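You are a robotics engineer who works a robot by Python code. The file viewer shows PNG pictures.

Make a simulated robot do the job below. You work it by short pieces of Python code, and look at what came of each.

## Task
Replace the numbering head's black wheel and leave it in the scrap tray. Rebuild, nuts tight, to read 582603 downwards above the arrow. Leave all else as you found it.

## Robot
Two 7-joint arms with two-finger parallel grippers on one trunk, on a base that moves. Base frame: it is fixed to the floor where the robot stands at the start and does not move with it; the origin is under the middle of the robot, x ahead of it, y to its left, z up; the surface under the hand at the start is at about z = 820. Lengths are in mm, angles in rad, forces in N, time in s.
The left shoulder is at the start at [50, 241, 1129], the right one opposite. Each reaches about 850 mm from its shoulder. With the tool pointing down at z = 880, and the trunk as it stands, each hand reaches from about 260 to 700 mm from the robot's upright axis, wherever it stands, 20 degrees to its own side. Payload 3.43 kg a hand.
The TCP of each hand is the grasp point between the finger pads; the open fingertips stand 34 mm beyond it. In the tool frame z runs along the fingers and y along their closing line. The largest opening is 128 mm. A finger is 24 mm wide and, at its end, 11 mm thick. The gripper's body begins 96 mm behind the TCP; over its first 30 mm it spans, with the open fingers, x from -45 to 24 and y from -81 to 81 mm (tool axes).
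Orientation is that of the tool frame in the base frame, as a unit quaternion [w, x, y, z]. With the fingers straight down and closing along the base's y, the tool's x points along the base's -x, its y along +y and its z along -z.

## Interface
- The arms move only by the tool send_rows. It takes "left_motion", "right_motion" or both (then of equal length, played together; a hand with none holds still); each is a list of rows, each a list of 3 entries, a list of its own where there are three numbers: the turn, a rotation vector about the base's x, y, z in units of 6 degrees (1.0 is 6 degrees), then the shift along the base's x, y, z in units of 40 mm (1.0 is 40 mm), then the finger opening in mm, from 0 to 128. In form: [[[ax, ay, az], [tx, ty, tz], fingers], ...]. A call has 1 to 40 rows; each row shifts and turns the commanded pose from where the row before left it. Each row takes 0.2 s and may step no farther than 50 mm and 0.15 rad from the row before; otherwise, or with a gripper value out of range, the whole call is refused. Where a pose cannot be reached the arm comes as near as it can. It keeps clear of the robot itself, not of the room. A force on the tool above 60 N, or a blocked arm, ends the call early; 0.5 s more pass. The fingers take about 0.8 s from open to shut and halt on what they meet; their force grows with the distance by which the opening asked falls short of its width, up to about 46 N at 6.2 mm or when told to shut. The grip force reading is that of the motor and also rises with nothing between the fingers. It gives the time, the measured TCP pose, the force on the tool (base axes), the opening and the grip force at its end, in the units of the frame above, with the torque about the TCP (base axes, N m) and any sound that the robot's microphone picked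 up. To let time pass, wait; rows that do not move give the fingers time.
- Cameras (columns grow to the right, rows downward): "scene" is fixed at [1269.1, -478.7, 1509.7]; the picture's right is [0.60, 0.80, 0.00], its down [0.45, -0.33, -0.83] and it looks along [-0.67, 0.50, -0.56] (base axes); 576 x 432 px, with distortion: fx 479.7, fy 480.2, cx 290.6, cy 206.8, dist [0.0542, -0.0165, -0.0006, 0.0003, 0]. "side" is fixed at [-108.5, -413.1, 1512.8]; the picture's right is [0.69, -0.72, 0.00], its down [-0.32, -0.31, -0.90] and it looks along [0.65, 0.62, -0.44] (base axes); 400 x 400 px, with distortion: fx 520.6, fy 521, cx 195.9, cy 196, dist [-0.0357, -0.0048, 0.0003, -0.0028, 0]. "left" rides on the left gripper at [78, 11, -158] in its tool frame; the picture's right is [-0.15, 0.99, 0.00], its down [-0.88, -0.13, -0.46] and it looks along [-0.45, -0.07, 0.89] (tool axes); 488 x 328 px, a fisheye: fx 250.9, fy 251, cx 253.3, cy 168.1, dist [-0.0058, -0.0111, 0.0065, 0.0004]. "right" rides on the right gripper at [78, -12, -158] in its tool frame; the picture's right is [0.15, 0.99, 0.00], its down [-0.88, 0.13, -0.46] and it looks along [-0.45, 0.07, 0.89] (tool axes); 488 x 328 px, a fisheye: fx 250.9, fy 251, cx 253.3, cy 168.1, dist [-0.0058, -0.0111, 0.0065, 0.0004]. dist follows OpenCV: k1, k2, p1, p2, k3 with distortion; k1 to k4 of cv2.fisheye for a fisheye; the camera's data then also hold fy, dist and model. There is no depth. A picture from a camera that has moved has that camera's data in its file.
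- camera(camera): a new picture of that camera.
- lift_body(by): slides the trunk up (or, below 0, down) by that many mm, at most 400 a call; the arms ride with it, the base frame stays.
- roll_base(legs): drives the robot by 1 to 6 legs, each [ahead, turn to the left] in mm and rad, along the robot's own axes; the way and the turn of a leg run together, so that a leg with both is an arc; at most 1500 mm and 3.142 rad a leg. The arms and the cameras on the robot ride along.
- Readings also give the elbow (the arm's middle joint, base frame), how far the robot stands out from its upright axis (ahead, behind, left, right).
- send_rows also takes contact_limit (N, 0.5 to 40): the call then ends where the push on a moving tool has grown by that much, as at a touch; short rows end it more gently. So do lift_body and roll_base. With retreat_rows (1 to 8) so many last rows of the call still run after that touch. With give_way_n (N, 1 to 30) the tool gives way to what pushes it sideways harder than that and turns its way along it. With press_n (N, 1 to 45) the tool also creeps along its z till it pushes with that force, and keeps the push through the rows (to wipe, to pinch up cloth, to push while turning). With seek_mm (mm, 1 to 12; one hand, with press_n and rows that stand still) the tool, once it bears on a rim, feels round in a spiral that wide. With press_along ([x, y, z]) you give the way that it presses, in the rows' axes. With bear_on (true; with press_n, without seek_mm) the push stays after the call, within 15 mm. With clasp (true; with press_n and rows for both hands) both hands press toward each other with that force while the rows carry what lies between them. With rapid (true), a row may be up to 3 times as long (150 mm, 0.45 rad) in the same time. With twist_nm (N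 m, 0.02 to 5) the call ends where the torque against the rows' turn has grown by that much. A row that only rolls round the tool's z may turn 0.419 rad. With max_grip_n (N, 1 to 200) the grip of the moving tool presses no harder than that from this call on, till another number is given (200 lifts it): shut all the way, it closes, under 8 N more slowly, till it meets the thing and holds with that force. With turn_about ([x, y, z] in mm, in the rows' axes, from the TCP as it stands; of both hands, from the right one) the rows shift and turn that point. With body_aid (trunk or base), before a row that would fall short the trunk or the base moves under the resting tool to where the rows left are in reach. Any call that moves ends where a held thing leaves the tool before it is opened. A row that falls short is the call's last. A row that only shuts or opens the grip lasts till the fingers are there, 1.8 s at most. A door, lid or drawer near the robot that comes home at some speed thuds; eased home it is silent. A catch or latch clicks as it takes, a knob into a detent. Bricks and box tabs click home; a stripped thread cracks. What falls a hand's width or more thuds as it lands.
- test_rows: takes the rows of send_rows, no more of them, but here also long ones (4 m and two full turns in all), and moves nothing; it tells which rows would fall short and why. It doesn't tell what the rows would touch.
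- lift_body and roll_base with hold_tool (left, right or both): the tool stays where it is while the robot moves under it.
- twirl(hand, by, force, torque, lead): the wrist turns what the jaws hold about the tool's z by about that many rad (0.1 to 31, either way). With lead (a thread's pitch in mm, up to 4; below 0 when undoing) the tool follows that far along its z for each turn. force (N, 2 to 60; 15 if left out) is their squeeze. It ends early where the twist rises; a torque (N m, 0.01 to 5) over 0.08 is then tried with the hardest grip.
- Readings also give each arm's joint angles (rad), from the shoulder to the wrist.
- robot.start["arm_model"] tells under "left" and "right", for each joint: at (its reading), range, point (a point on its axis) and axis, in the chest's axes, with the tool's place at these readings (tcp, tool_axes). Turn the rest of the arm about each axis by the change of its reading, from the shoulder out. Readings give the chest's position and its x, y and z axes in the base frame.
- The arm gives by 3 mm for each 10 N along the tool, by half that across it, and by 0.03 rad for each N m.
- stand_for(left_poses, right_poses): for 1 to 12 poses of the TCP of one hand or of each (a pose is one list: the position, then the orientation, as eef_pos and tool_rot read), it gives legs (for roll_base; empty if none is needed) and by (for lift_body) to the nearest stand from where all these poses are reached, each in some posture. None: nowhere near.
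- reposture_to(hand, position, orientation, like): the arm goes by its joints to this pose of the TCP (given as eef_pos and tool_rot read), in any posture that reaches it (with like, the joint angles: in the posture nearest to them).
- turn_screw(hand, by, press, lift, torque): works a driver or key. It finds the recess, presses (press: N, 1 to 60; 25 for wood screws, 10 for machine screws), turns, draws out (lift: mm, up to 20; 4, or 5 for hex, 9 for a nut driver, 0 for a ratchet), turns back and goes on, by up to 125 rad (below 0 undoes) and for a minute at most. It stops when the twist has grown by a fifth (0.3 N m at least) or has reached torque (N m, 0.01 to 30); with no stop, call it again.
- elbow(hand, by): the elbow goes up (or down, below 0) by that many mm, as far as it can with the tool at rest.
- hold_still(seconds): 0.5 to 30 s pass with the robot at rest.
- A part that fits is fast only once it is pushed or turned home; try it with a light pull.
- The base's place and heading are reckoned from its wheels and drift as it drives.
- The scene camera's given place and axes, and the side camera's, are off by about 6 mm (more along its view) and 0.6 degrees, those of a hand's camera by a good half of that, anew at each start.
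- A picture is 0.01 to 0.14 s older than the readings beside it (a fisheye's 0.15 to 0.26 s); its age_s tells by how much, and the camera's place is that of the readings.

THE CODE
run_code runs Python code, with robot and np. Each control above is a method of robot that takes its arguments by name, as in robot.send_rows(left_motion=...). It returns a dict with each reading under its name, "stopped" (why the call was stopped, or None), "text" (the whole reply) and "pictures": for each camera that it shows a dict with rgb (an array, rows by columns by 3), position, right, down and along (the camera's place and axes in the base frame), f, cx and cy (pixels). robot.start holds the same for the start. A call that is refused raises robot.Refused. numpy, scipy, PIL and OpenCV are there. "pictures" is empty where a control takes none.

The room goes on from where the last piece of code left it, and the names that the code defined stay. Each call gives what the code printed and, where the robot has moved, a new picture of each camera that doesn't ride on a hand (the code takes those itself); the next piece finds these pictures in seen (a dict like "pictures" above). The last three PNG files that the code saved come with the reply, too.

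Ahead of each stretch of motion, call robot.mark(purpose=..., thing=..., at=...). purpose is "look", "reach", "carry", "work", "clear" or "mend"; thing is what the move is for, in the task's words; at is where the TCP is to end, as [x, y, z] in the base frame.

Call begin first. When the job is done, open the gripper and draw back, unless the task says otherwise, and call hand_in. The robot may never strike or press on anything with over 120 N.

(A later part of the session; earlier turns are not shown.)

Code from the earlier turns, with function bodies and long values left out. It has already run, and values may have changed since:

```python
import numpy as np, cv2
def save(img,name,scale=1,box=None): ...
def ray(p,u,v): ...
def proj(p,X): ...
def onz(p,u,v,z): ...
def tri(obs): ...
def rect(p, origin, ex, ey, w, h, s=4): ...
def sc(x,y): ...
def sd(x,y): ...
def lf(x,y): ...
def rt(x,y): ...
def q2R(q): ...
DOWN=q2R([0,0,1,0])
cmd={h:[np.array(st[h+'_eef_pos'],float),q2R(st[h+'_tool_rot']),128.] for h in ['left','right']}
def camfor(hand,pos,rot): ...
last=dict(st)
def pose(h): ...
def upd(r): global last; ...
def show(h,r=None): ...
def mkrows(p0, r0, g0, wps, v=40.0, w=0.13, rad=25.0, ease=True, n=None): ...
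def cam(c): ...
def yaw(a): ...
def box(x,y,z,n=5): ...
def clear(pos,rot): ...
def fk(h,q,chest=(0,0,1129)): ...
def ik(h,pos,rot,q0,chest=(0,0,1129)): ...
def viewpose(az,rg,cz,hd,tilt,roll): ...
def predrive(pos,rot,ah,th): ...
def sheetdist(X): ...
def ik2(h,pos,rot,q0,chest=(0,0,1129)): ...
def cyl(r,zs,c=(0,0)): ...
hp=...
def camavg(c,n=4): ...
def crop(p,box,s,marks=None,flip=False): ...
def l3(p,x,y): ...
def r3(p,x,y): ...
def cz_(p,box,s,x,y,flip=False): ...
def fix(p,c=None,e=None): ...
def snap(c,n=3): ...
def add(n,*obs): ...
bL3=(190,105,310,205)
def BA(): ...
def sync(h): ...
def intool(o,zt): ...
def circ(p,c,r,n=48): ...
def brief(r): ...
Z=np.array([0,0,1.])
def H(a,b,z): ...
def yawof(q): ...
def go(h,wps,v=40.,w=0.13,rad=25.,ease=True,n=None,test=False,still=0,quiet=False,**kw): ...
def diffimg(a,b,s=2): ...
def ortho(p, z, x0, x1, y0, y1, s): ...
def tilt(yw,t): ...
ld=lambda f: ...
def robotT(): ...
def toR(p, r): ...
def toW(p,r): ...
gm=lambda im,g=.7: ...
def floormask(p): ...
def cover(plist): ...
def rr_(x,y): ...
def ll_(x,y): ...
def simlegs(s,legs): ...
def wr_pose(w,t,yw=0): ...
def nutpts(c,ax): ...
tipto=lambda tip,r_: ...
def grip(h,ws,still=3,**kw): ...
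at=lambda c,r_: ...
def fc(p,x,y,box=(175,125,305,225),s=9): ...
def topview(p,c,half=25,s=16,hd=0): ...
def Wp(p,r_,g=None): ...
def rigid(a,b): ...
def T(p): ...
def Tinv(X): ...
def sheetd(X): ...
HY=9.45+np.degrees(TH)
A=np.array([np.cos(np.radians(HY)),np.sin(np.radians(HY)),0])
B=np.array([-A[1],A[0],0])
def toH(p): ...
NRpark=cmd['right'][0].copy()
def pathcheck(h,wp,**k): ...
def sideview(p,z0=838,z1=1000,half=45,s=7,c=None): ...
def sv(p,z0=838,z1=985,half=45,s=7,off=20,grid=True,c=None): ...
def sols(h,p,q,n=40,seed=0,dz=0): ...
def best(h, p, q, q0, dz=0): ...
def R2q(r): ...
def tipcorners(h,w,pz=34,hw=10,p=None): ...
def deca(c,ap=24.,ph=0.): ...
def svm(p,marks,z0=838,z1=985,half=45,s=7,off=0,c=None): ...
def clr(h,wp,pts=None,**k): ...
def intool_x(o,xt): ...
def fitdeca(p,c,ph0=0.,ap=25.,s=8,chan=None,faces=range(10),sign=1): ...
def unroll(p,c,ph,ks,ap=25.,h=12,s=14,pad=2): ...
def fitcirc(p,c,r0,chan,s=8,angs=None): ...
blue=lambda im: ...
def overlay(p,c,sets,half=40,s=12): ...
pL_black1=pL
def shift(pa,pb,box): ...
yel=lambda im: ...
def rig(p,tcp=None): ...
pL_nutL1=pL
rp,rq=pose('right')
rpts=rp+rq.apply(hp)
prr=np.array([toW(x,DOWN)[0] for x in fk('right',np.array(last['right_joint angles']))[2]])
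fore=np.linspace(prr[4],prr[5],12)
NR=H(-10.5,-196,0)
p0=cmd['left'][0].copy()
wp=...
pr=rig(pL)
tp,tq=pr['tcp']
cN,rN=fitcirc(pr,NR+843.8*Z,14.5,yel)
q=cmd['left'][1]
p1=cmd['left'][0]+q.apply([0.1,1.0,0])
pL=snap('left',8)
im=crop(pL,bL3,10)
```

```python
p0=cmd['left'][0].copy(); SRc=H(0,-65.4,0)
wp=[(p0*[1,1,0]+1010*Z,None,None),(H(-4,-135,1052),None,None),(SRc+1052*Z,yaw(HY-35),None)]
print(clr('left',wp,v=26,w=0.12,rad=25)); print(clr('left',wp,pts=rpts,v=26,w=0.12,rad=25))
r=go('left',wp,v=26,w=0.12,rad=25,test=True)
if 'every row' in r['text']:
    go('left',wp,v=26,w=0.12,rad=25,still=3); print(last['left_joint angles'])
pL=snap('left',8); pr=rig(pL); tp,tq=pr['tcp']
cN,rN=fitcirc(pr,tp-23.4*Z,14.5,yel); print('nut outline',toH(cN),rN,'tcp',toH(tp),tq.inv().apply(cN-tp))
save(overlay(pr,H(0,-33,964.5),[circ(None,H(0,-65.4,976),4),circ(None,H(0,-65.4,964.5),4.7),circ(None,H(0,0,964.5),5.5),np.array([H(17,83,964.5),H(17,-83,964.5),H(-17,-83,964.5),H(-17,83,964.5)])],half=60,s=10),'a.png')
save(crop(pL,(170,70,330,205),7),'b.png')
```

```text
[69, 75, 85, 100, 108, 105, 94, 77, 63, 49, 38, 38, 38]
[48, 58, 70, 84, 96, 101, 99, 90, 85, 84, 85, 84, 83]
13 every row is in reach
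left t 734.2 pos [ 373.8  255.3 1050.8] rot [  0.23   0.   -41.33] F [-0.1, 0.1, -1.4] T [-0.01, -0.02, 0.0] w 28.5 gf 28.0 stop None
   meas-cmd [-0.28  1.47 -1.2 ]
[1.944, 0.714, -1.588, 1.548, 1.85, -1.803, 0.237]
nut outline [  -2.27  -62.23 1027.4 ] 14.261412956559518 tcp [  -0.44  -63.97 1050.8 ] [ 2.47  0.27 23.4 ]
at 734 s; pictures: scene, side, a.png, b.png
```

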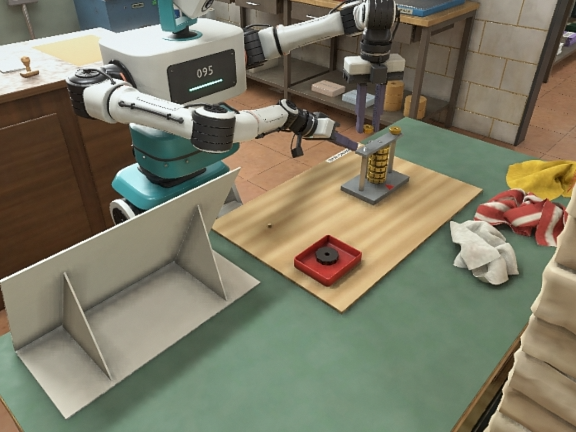

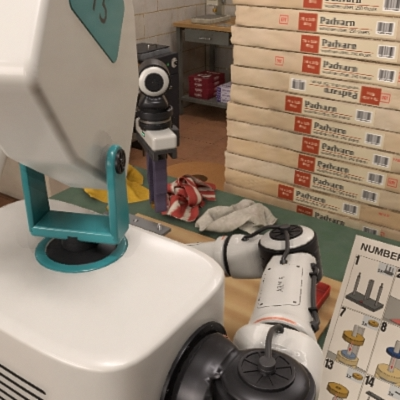

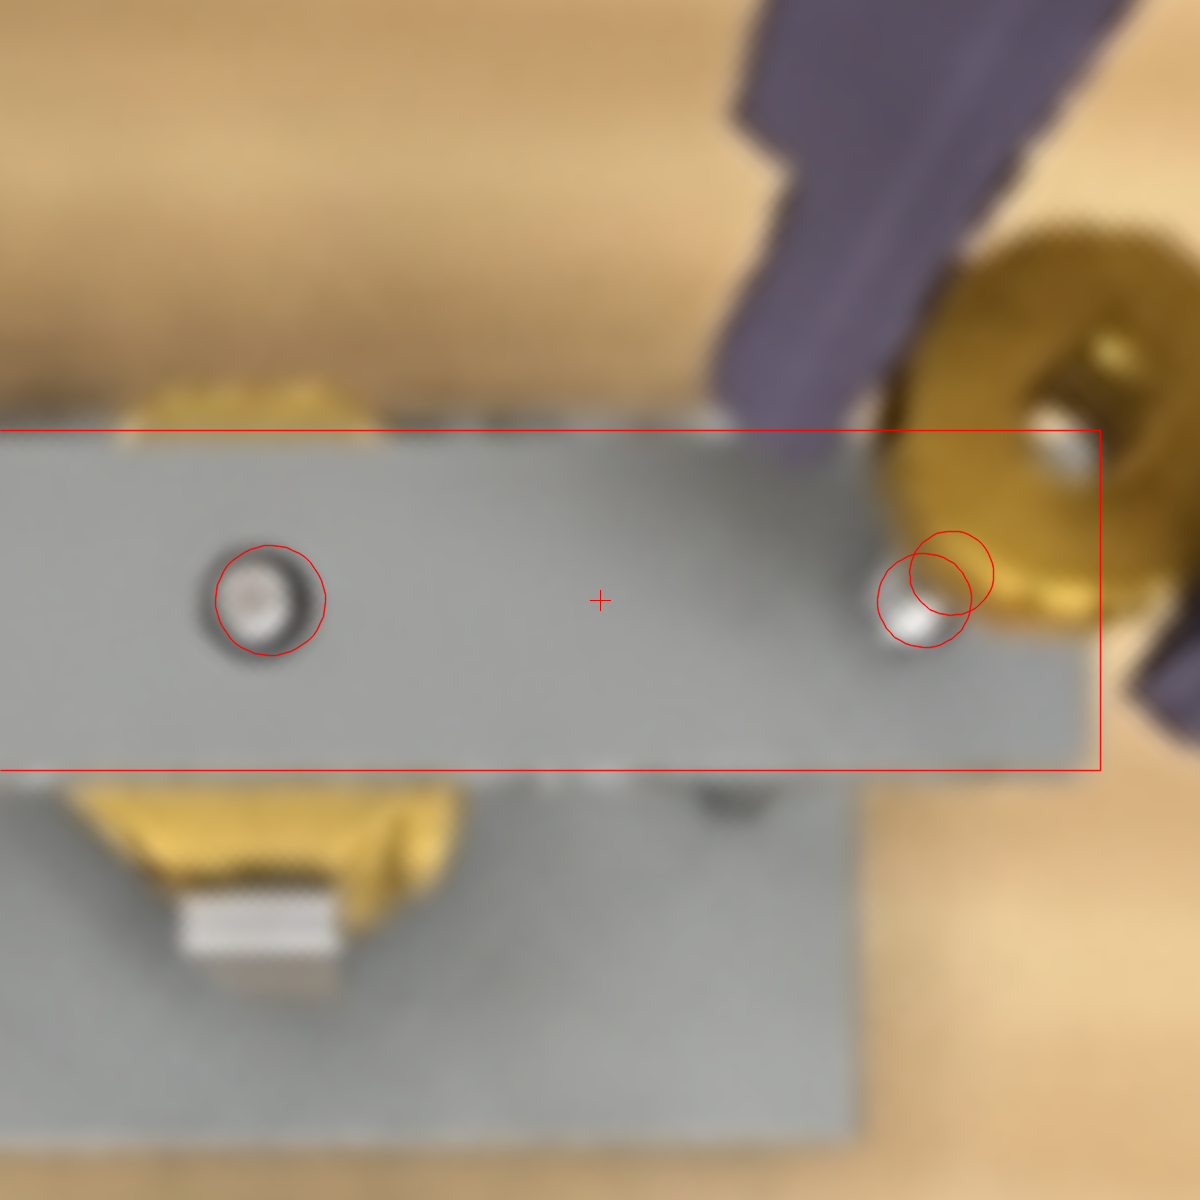

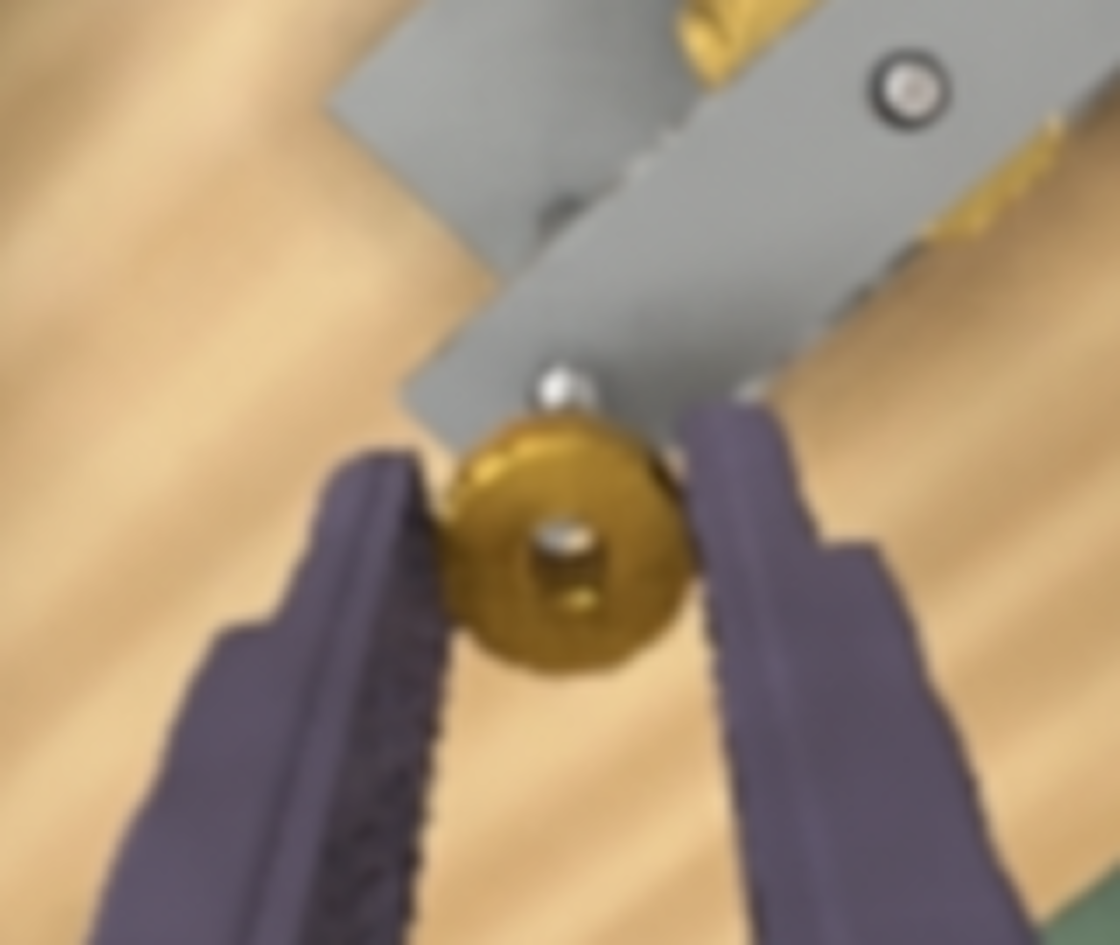

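```python
p1=cmd['left'][0]-0.4*B
go('left',[(p1*[1,1,0]+1020*Z,None,None)],v=12)
go('left',[(p1*[1,1,0]+1004*Z,None,None)],v=1.5,ease=False,contact_limit=3.5)
upd(robot.hold_still(seconds=0.5)); show('left'); print(last['left_mean force'])
pL=snap('left',8)
im=crop(pL,bL3,10); cv2.drawMarker(im,(607,445),(255,0,0),0,20,1); save(im,'b.png')
```

```text
left t 735.5 pos [ 374.6  254.5 1019.9] rot [  0.23   0.   -41.33] F [0.1, 0.0, -1.1] T [0.0, 0.0, 0.0] w 28.5 gf 27.7 stop None
   meas-cmd [ 0.56  1.06 -0.1 ]
left t 738.0 pos [ 373.7  255.  1008.4] rot [  0.23   0.   -41.33] F [0.6, 0.0, 0.1] T [0.07, 0.02, 0.03] w 28.5 gf 27.0 stop stopped in row 10 (left hand): the force on the tool changed by as much as was asked; the commanded pose now lies on the row's line, as far along as the tool got
   meas-cmd [-0.34  1.56  0.04]
left t 738.5 pos [ 373.7  255.  1008.4] rot [  0.23   0.   -41.33] F [0.3, 0.2, -0.2] T [0.02, -0.02, 0.01] w 28.5 gf 27.4 stop None
[0.19, -0.09, 0.16]
at 739 s; pictures: scene, side, b.png
```

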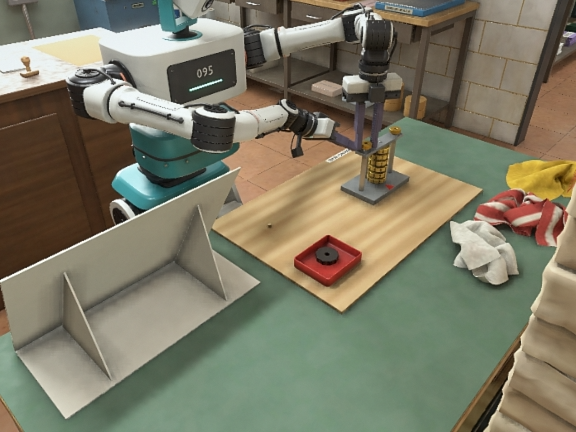

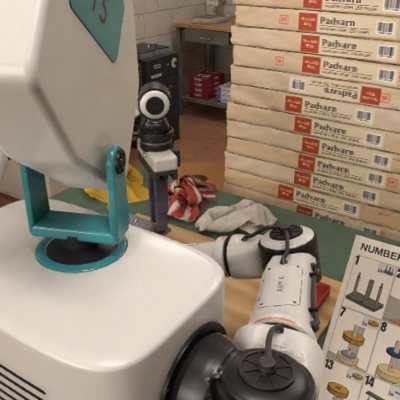

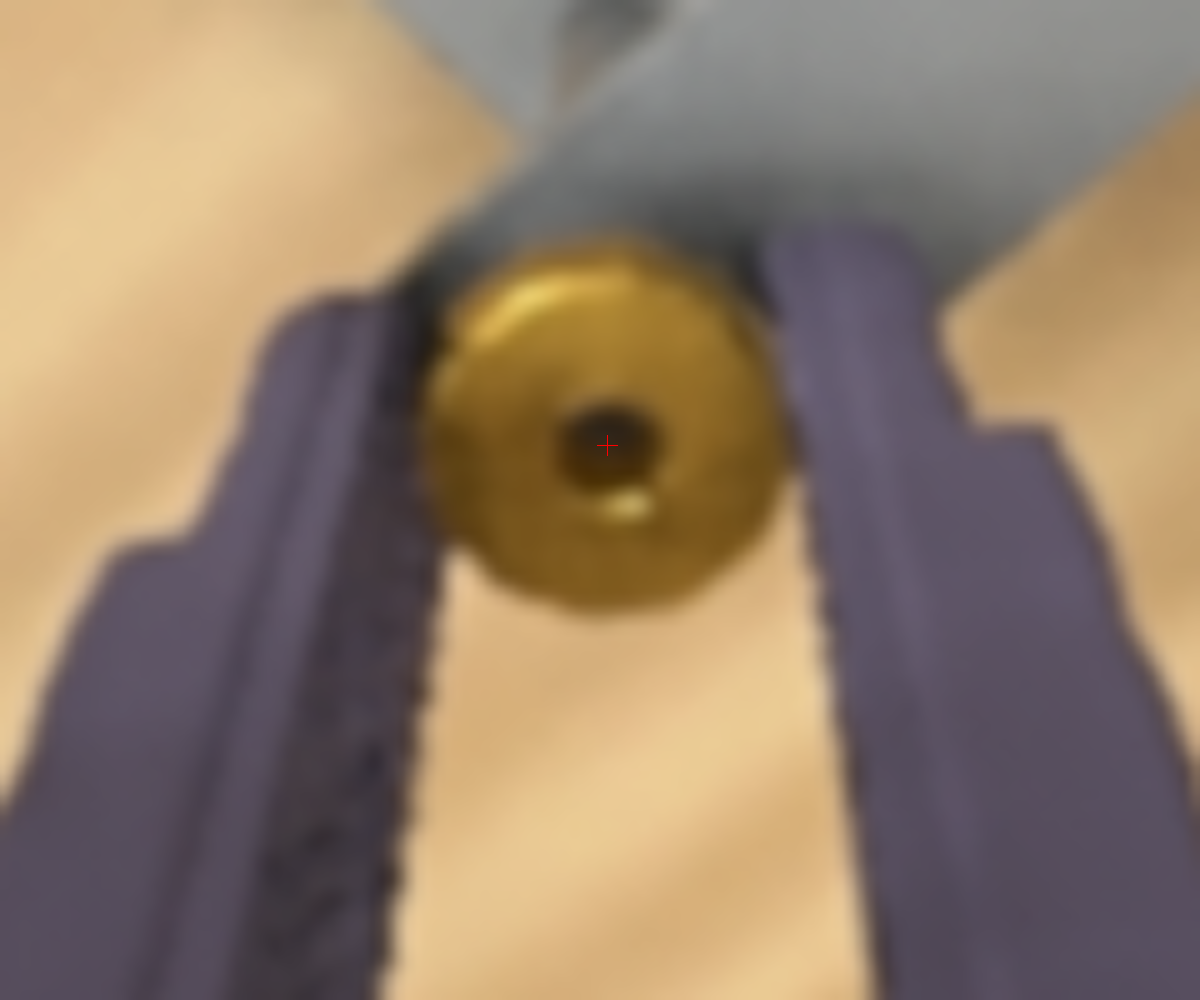

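```python
from scipy.spatial import cKDTree
c=cmd['left'][0]-6*Z
d1=min(cKDTree(rpts).query(c+yaw(a).apply(hp))[0].min() for a in range(0,360,10)); d2=min(cKDTree(fore).query(c+yaw(a).apply(hp))[0].min() for a in range(0,360,10))-45
print(d1,d2)
if min(d1,d2)>35:
    robot.mark(purpose='work',thing='right nut',at=(cmd['left'][0]*[1,1,0]+1003.5*Z).tolist())
    go('left',[(cmd['left'][0]-0.6*Z,None,None)],n=1,still=2); print(last['left_mean force'])
    r=upd(robot.twirl(hand='left',by=31,force=20,torque=0.7,lead=1.25)); brief(r); sync('left')
    pL=snap('left',4); save(crop(pL,bL3,8),'b.png')
```

```text
60.608372181865754 104.7449188731616
left t 739.2 pos [ 373.7  255.  1008.4] rot [  0.23   0.   -41.33] F [0.0, -0.4, -0.3] T [0.04, 0.0, -0.01] w 28.5 gf 27.1 stop None
   meas-cmd [-0.34  1.56  0.64]
[-0.32, -0.18, 0.18]
t: 798.6
left_eef_pos: [375.4, 253.2, 1004.9]
left_tool_rot: [0.003, 0.983, -0.186, 0.003]
left_force: [0.2, -0.2, 0.1]
left_mean force: [-0.02, -0.05, 0.08]
left_torque: [-0.01, 0.0, -0.01]
left_grip_width: 44.3
left_finger_force: 0.1
left_joint angles: [1.48, 0.681, -1.065, 1.62, 1.517, -2.012, -2.512]
left_elbow: [211.5, 472.9, 1109.0]
fingers rolled: 18.5
strokes: 7
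at 799 s; pictures: scene, side, b.png
```

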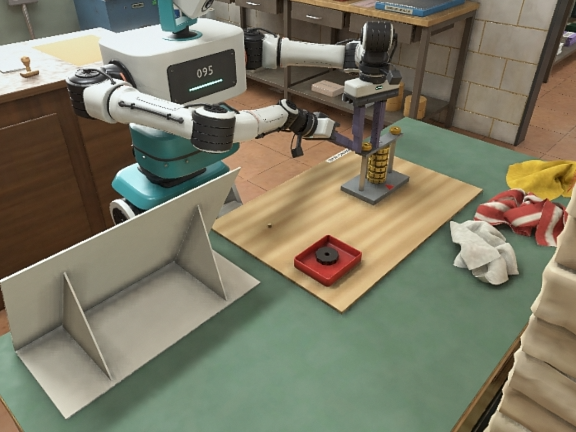

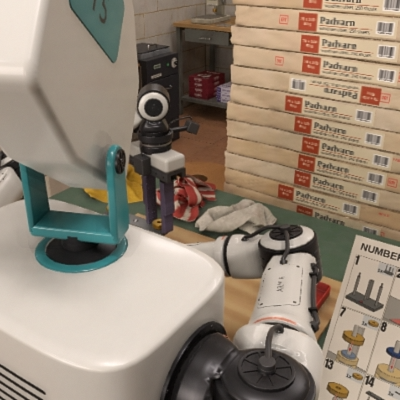

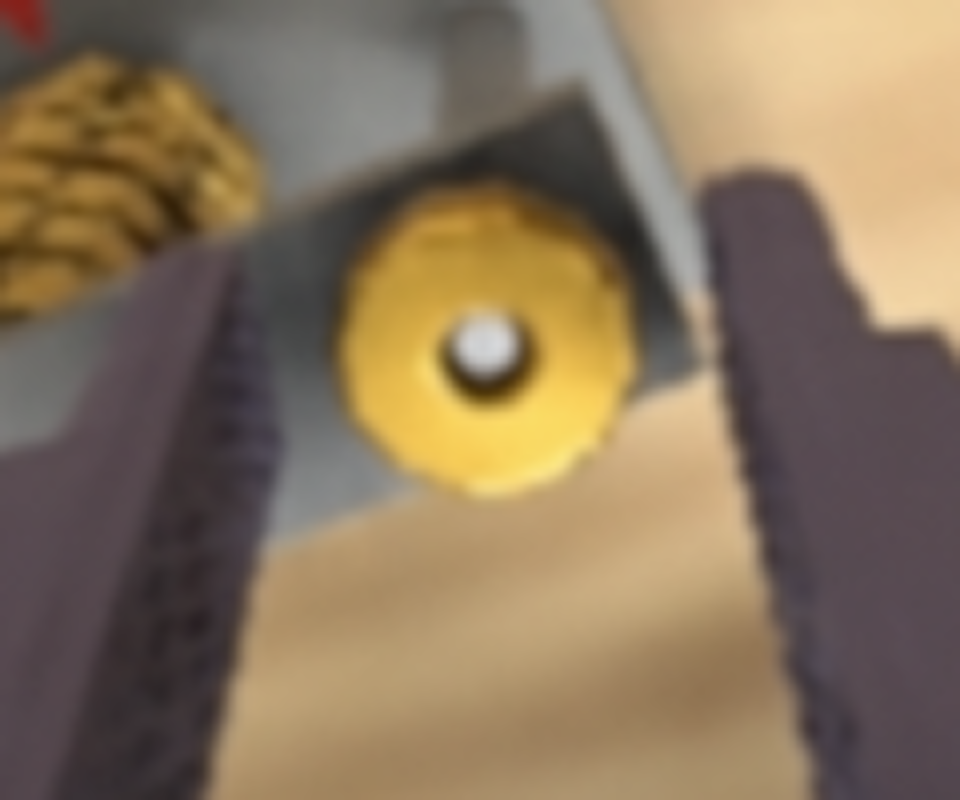

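```python
r=upd(robot.twirl(hand='left',by=18,force=20,torque=0.7,lead=1.25)); brief(r); sync('left'); cmd['left'][2]=last['left_grip_width']
pL=snap('left',6); pR=snap('right',8); pS=camavg('scene',6)
save(np.hstack([crop(pL,bL3,6),crop(pL_nutL1,bL3,6)]),'a.png'); save(sv(pR,z0=840,z1=985,s=7,off=20,half=45),'b.png'); save(crop(pS,(330,110,430,215),9),'c.png')
```

```text
t: 861.1
left_eef_pos: [375.0, 254.0, 1003.1]
left_tool_rot: [0.007, 0.432, 0.902, -0.005]
left_force: [-0.4, 0.2, 0.8]
left_mean force: [0.3, 0.13, 0.0]
left_torque: [0.02, -0.03, 0.0]
left_grip_width: 45.0
left_finger_force: 0.0
left_joint angles: [1.447, 0.674, -1.021, 1.625, 1.492, -2.03, 0.105]
left_elbow: [212.8, 473.2, 1102.8]
fingers rolled: 9.652
strokes: 7
stopped: the twist at the wrist rose to the torque asked for
at 861 s; pictures: scene, side, a.png, b.png, c.png
```

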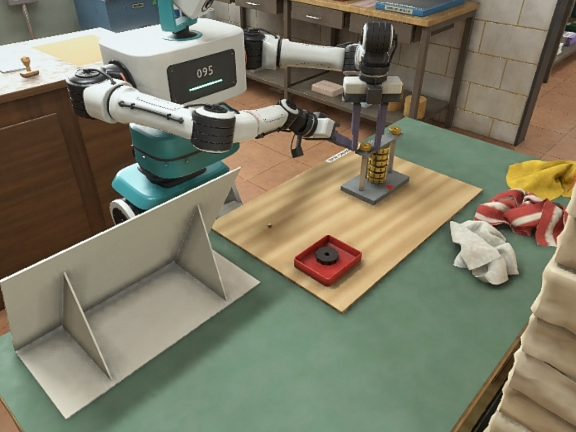

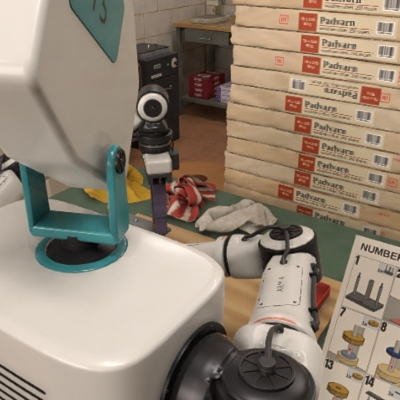

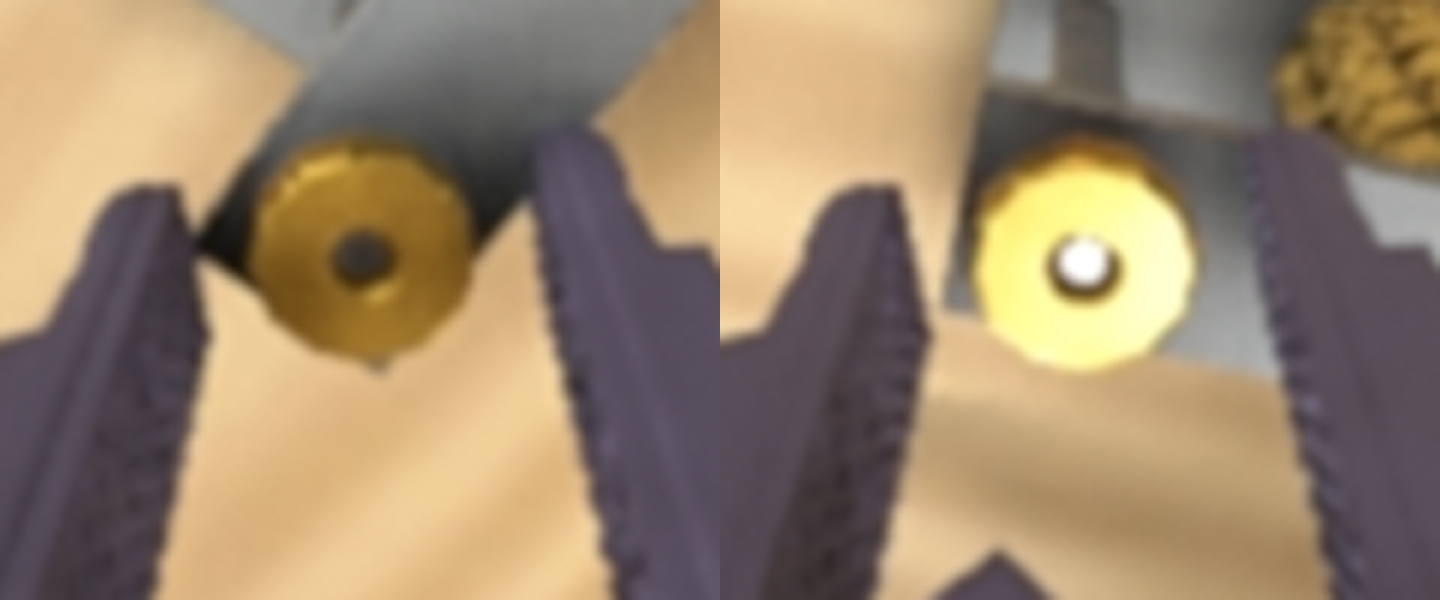

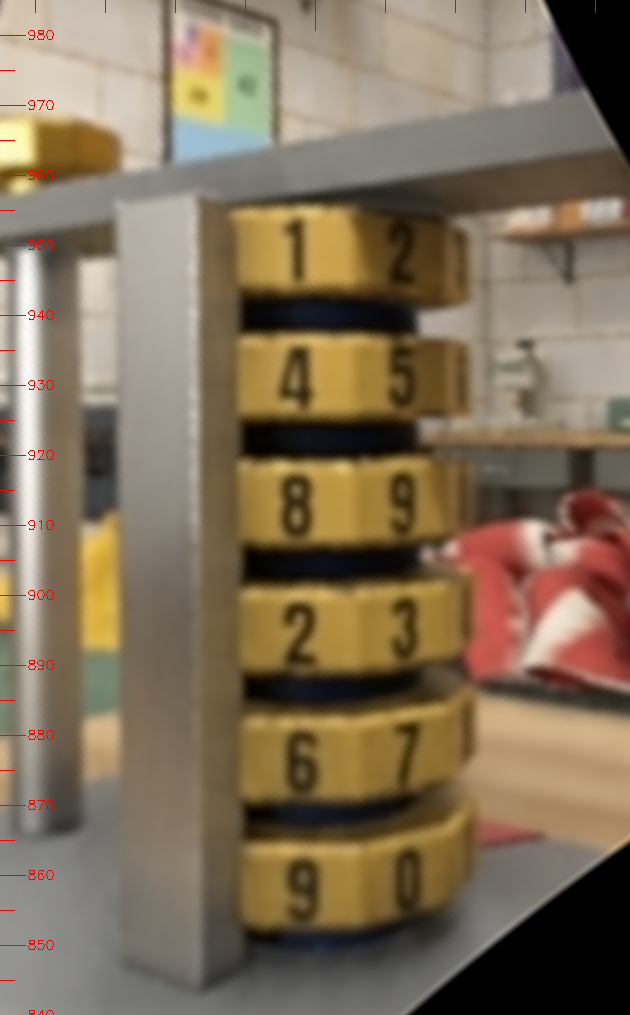

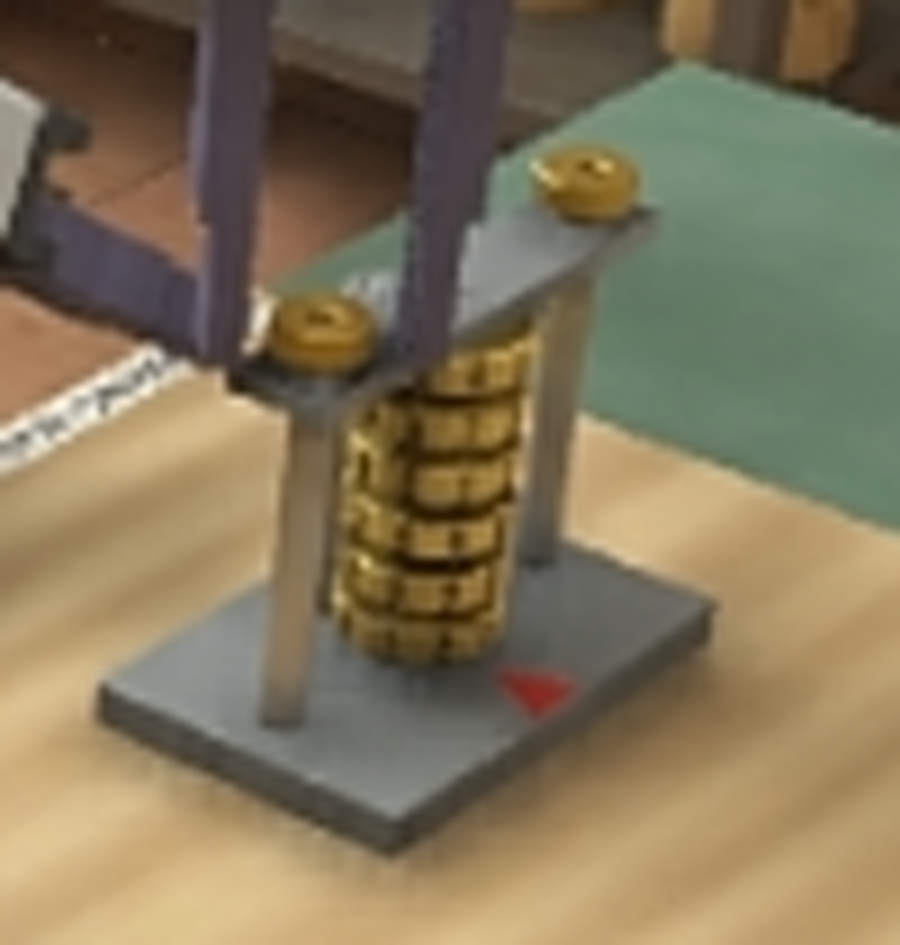

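```python
print(yawof(cmd['left'][1])-HY, cmd['right'][0], pose('right')[0])
pl=cmd['left'][0].copy(); pr0,qr0=cmd['right'][0].copy(),cmd['right'][1]
wl=[(pl+55*Z,None,50),(H(-20,20,1105),None,60),(H(-55,140,1120),None,70)]
wr=[(pr0-30*A-25*B+25*Z,None,0),(pr0-55*A-70*B+95*Z,None,60)]
n=12
rl=mkrows(*cmd['left'],wl,n=n); rr=mkrows(*cmd['right'],wr,n=n)
PL=pathcheck('left',wl,n=n); PR=pathcheck('right',wr,n=n)
print([int(cKDTree(a+qa_.apply(hp)).query(b+qb_.apply(hp))[0].min()) for (a,qa_),(b,qb_) in zip(PL,PR)])
print(clr('left',wl,n=n),clr('right',wr,n=n))
qj=np.array(last['right_joint angles']); out=[]
for b,qb_ in PR:
    qj,e=ik('right',*toR(b,qb_),qj); el=toW(fk('right',qj)[2][3],DOWN)[0]; out.append((el.round().tolist(),round(float(sheetd(el))),round(e,3)))
print(out[::3],out[-1], sheetd(np.array(last['right_elbow'])))
print(robot.test_rows(left_motion=rl[0],right_motion=rr[0])['text'])
```

```text
-45.091687099504846 [251.21 375.54 896.92] [249.5 374.8 897. ]
[69, 80, 89, 94, 98, 108, 123, 143, 154, 162, 171, 177]
[4, 22, 44, 60, 77, 91, 93, 96, 101, 112, 123, 130] [80, 89, 97, 101, 104, 107, 110, 113, 116, 120, 123, 125]
[([200.0, -93.0, 1098.0], 1187, np.float64(0.0)), ([204.0, -106.0, 1109.0], 1199, np.float64(0.0)), ([206.0, -121.0, 1128.0], 1219, np.float64(0.0)), ([207.0, -136.0, 1150.0], 1241, np.float64(0.0))] ([207.0, -142.0, 1159.0], 1250, np.float64(0.0)) 1184.3034925619397
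every row is in reach
at 861 s; pictures: scene, side
```

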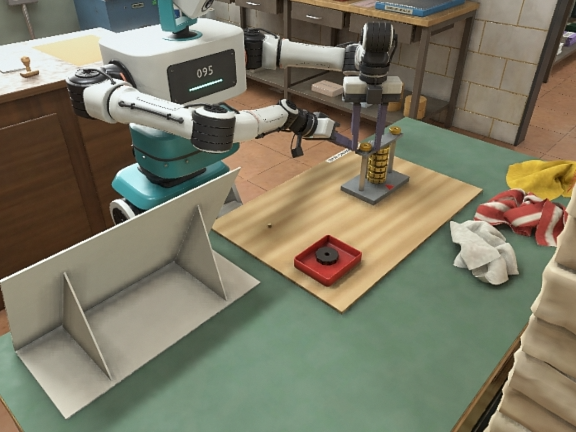

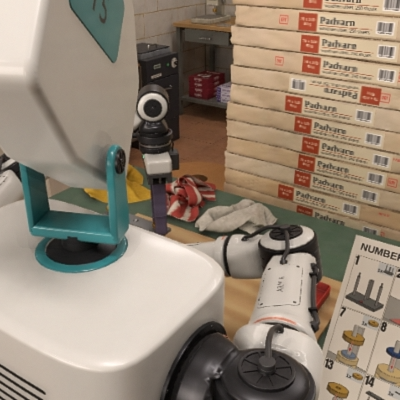

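```python
print(T([600,-100,1088]))
wr=[(pr0-30*A-15*B+28*Z,None,0),(pr0-50*A-40*B+110*Z,None,60)]
rr=mkrows(*cmd['right'],wr,n=n); PR=pathcheck('right',wr,n=n)
qj=np.array(last['right_joint angles']); out=[]
for b,qb_ in PR:
    qj,e=ik('right',*toR(b,qb_),qj); el=toW(fk('right',qj)[2][3],DOWN)[0]; out.append((el.round().tolist(),np.round(sheetd(el[None]))))
print(out[::3],out[-1], sheetd(np.array([last['right_elbow']])))
print([int(cKDTree(a+qa_.apply(hp)).query(b+qb_.apply(hp))[0].min()) for (a,qa_),(b,qb_) in zip(PL,PR)])
print(robot.test_rows(left_motion=rl[0],right_motion=rr[0])['text'])
```

```text
[ 331.85 -159.99 1088.  ]
[([200.0, -92.0, 1098.0], np.float64(1187.0)), ([202.0, -98.0, 1112.0], np.float64(1201.0)), ([204.0, -106.0, 1134.0], np.float64(1223.0)), ([204.0, -115.0, 1158.0], np.float64(1246.0))] ([203.0, -118.0, 1168.0], np.float64(1255.0)) 1184.3034925619397
[69, 80, 91, 92, 96, 101, 111, 127, 136, 138, 143, 148]
every row is in reach
at 861 s; pictures: scene, side
```

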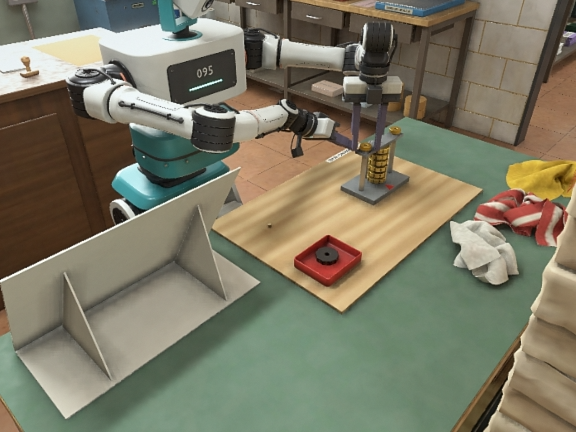

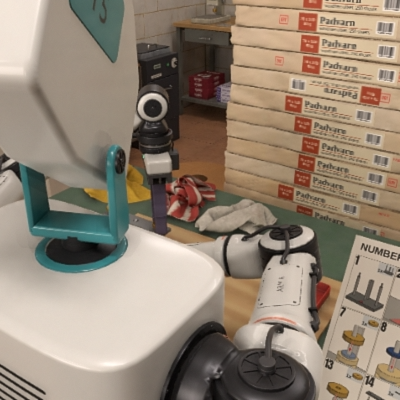

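```python
tl=np.array([600.,-100.,1088.])
ds=[float(sheetd(np.array([o[0]]))) for o in out]; d0=float(sheetd(np.array([last['right_elbow']]))); print(d0,np.round(ds))
if min(ds)>min(d0,130)-8:
    robot.mark(purpose='clear',thing='numbering head',at=wl[-1][0].tolist())
    r=upd(robot.send_rows(left_motion=rl[0]+[[[0,0,0],[0,0,0],70.]]*3,right_motion=rr[0]+[[[0,0,0],[0,0,0],60.]]*3))
    cmd['left']=list(rl[1:]); cmd['right']=list(rr[1:]); show('left'); show('right'); print(last['right_elbow'],r.get('heard'))
pS=camavg('scene',6); pL=snap('left',4); pR=snap('right',4)
s0=robot.start['pictures']['scene']['rgb']
save(np.vstack([cv2.resize(s0[100:432,0:576],None,fx=2,fy=2,interpolation=cv2.INTER_CUBIC),cv2.resize(pS['rgb'][100:432,0:576],None,fx=2,fy=2,interpolation=cv2.INTER_CUBIC)]),'a.png')
save(np.hstack([crop({'rgb':s0},(335,118,420,210),8),crop(pS,(335,118,420,210),8)]),'b.png')
save(crop(pL,(0,0,488,328),3),'c.png')
```

```text
133.74887947011032 [132. 132. 133. 135. 136. 139. 142. 145. 149. 152. 156. 157.]
left t 864.7 pos [ 340.9  465.2 1119. ] rot [ -0.95  -0.83 -51.33] F [0.0, 0.2, 0.4] T [-0.03, 0.0, 0.01] w 69.8 gf 0.1 stop None
right t 864.7 pos [ 197.6  342.4 1006.4] rot [ 20.57 -60.14  79.13] F [-0.1, 0.6, 0.6] T [-0.04, 0.03, -0.03] w 60.3 gf 0.0 stop None
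[203.3, -118.7, 1169.1] None
at 865 s; pictures: scene, side, a.png, b.png, c.png
```

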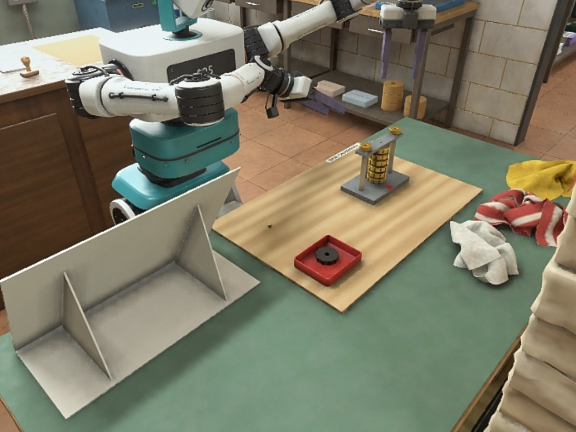

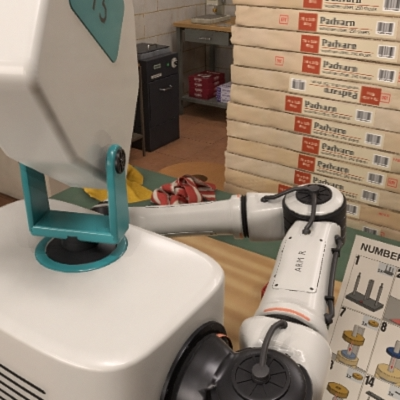

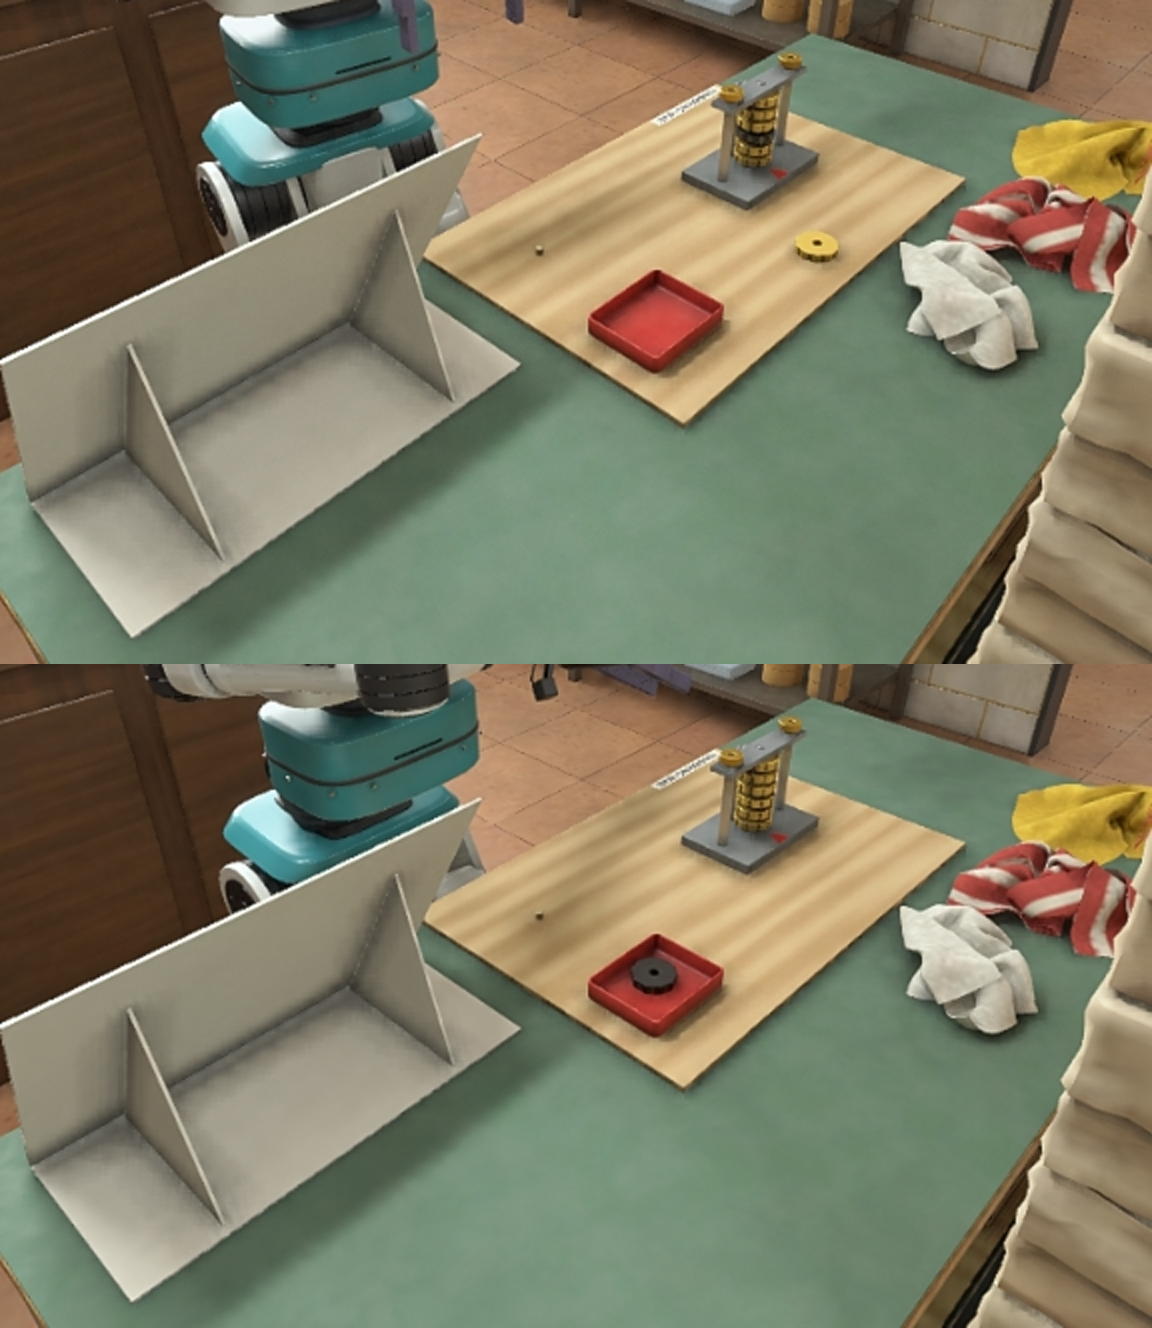

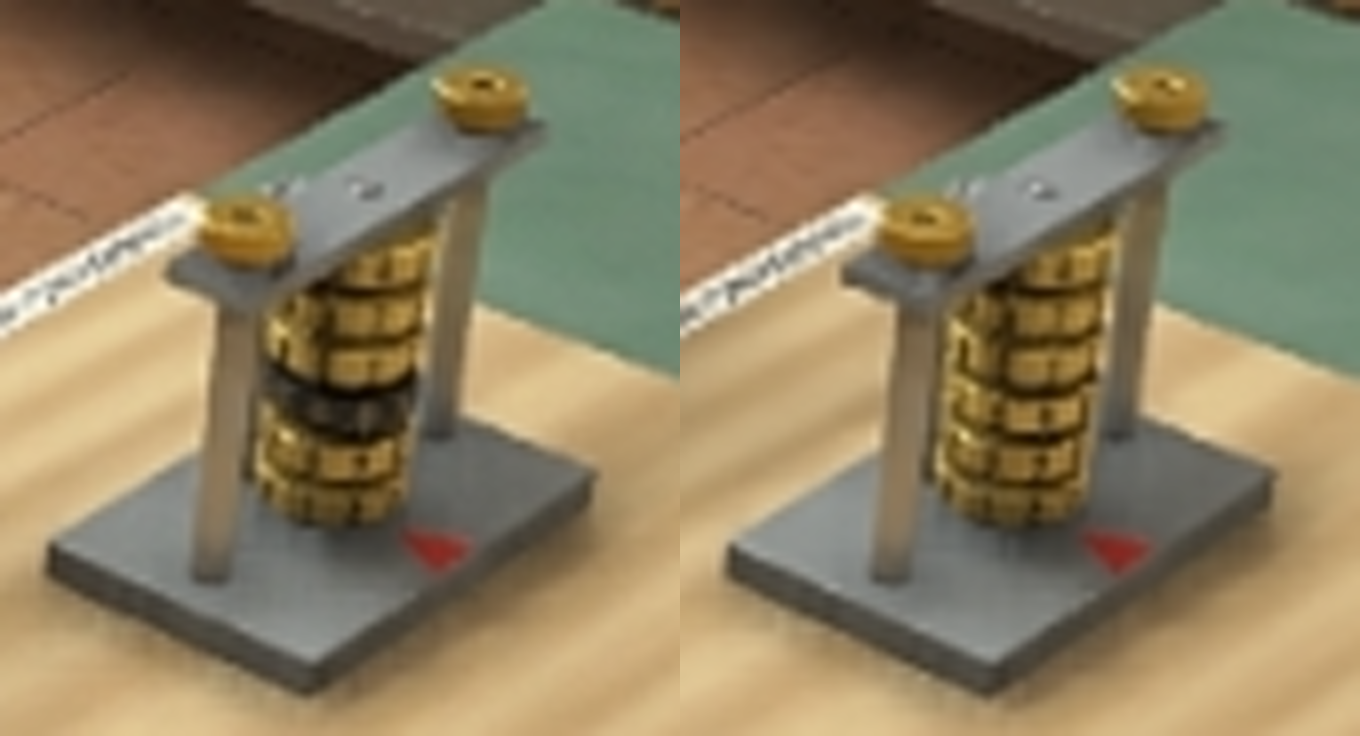

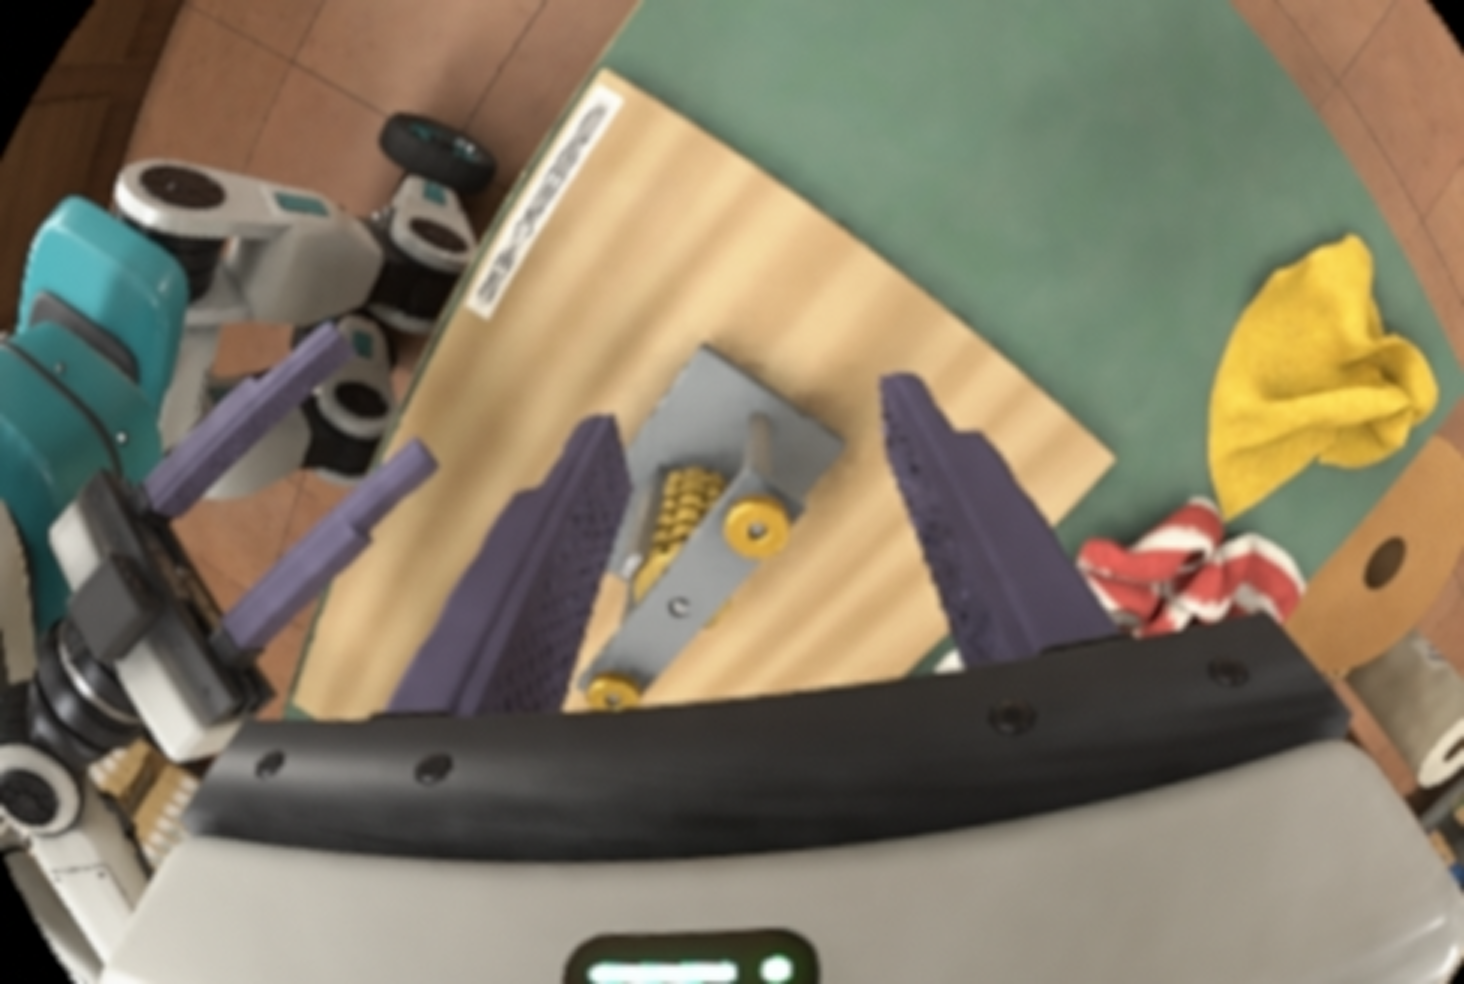

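Request:
hand_in()

```text
Handed in.
```

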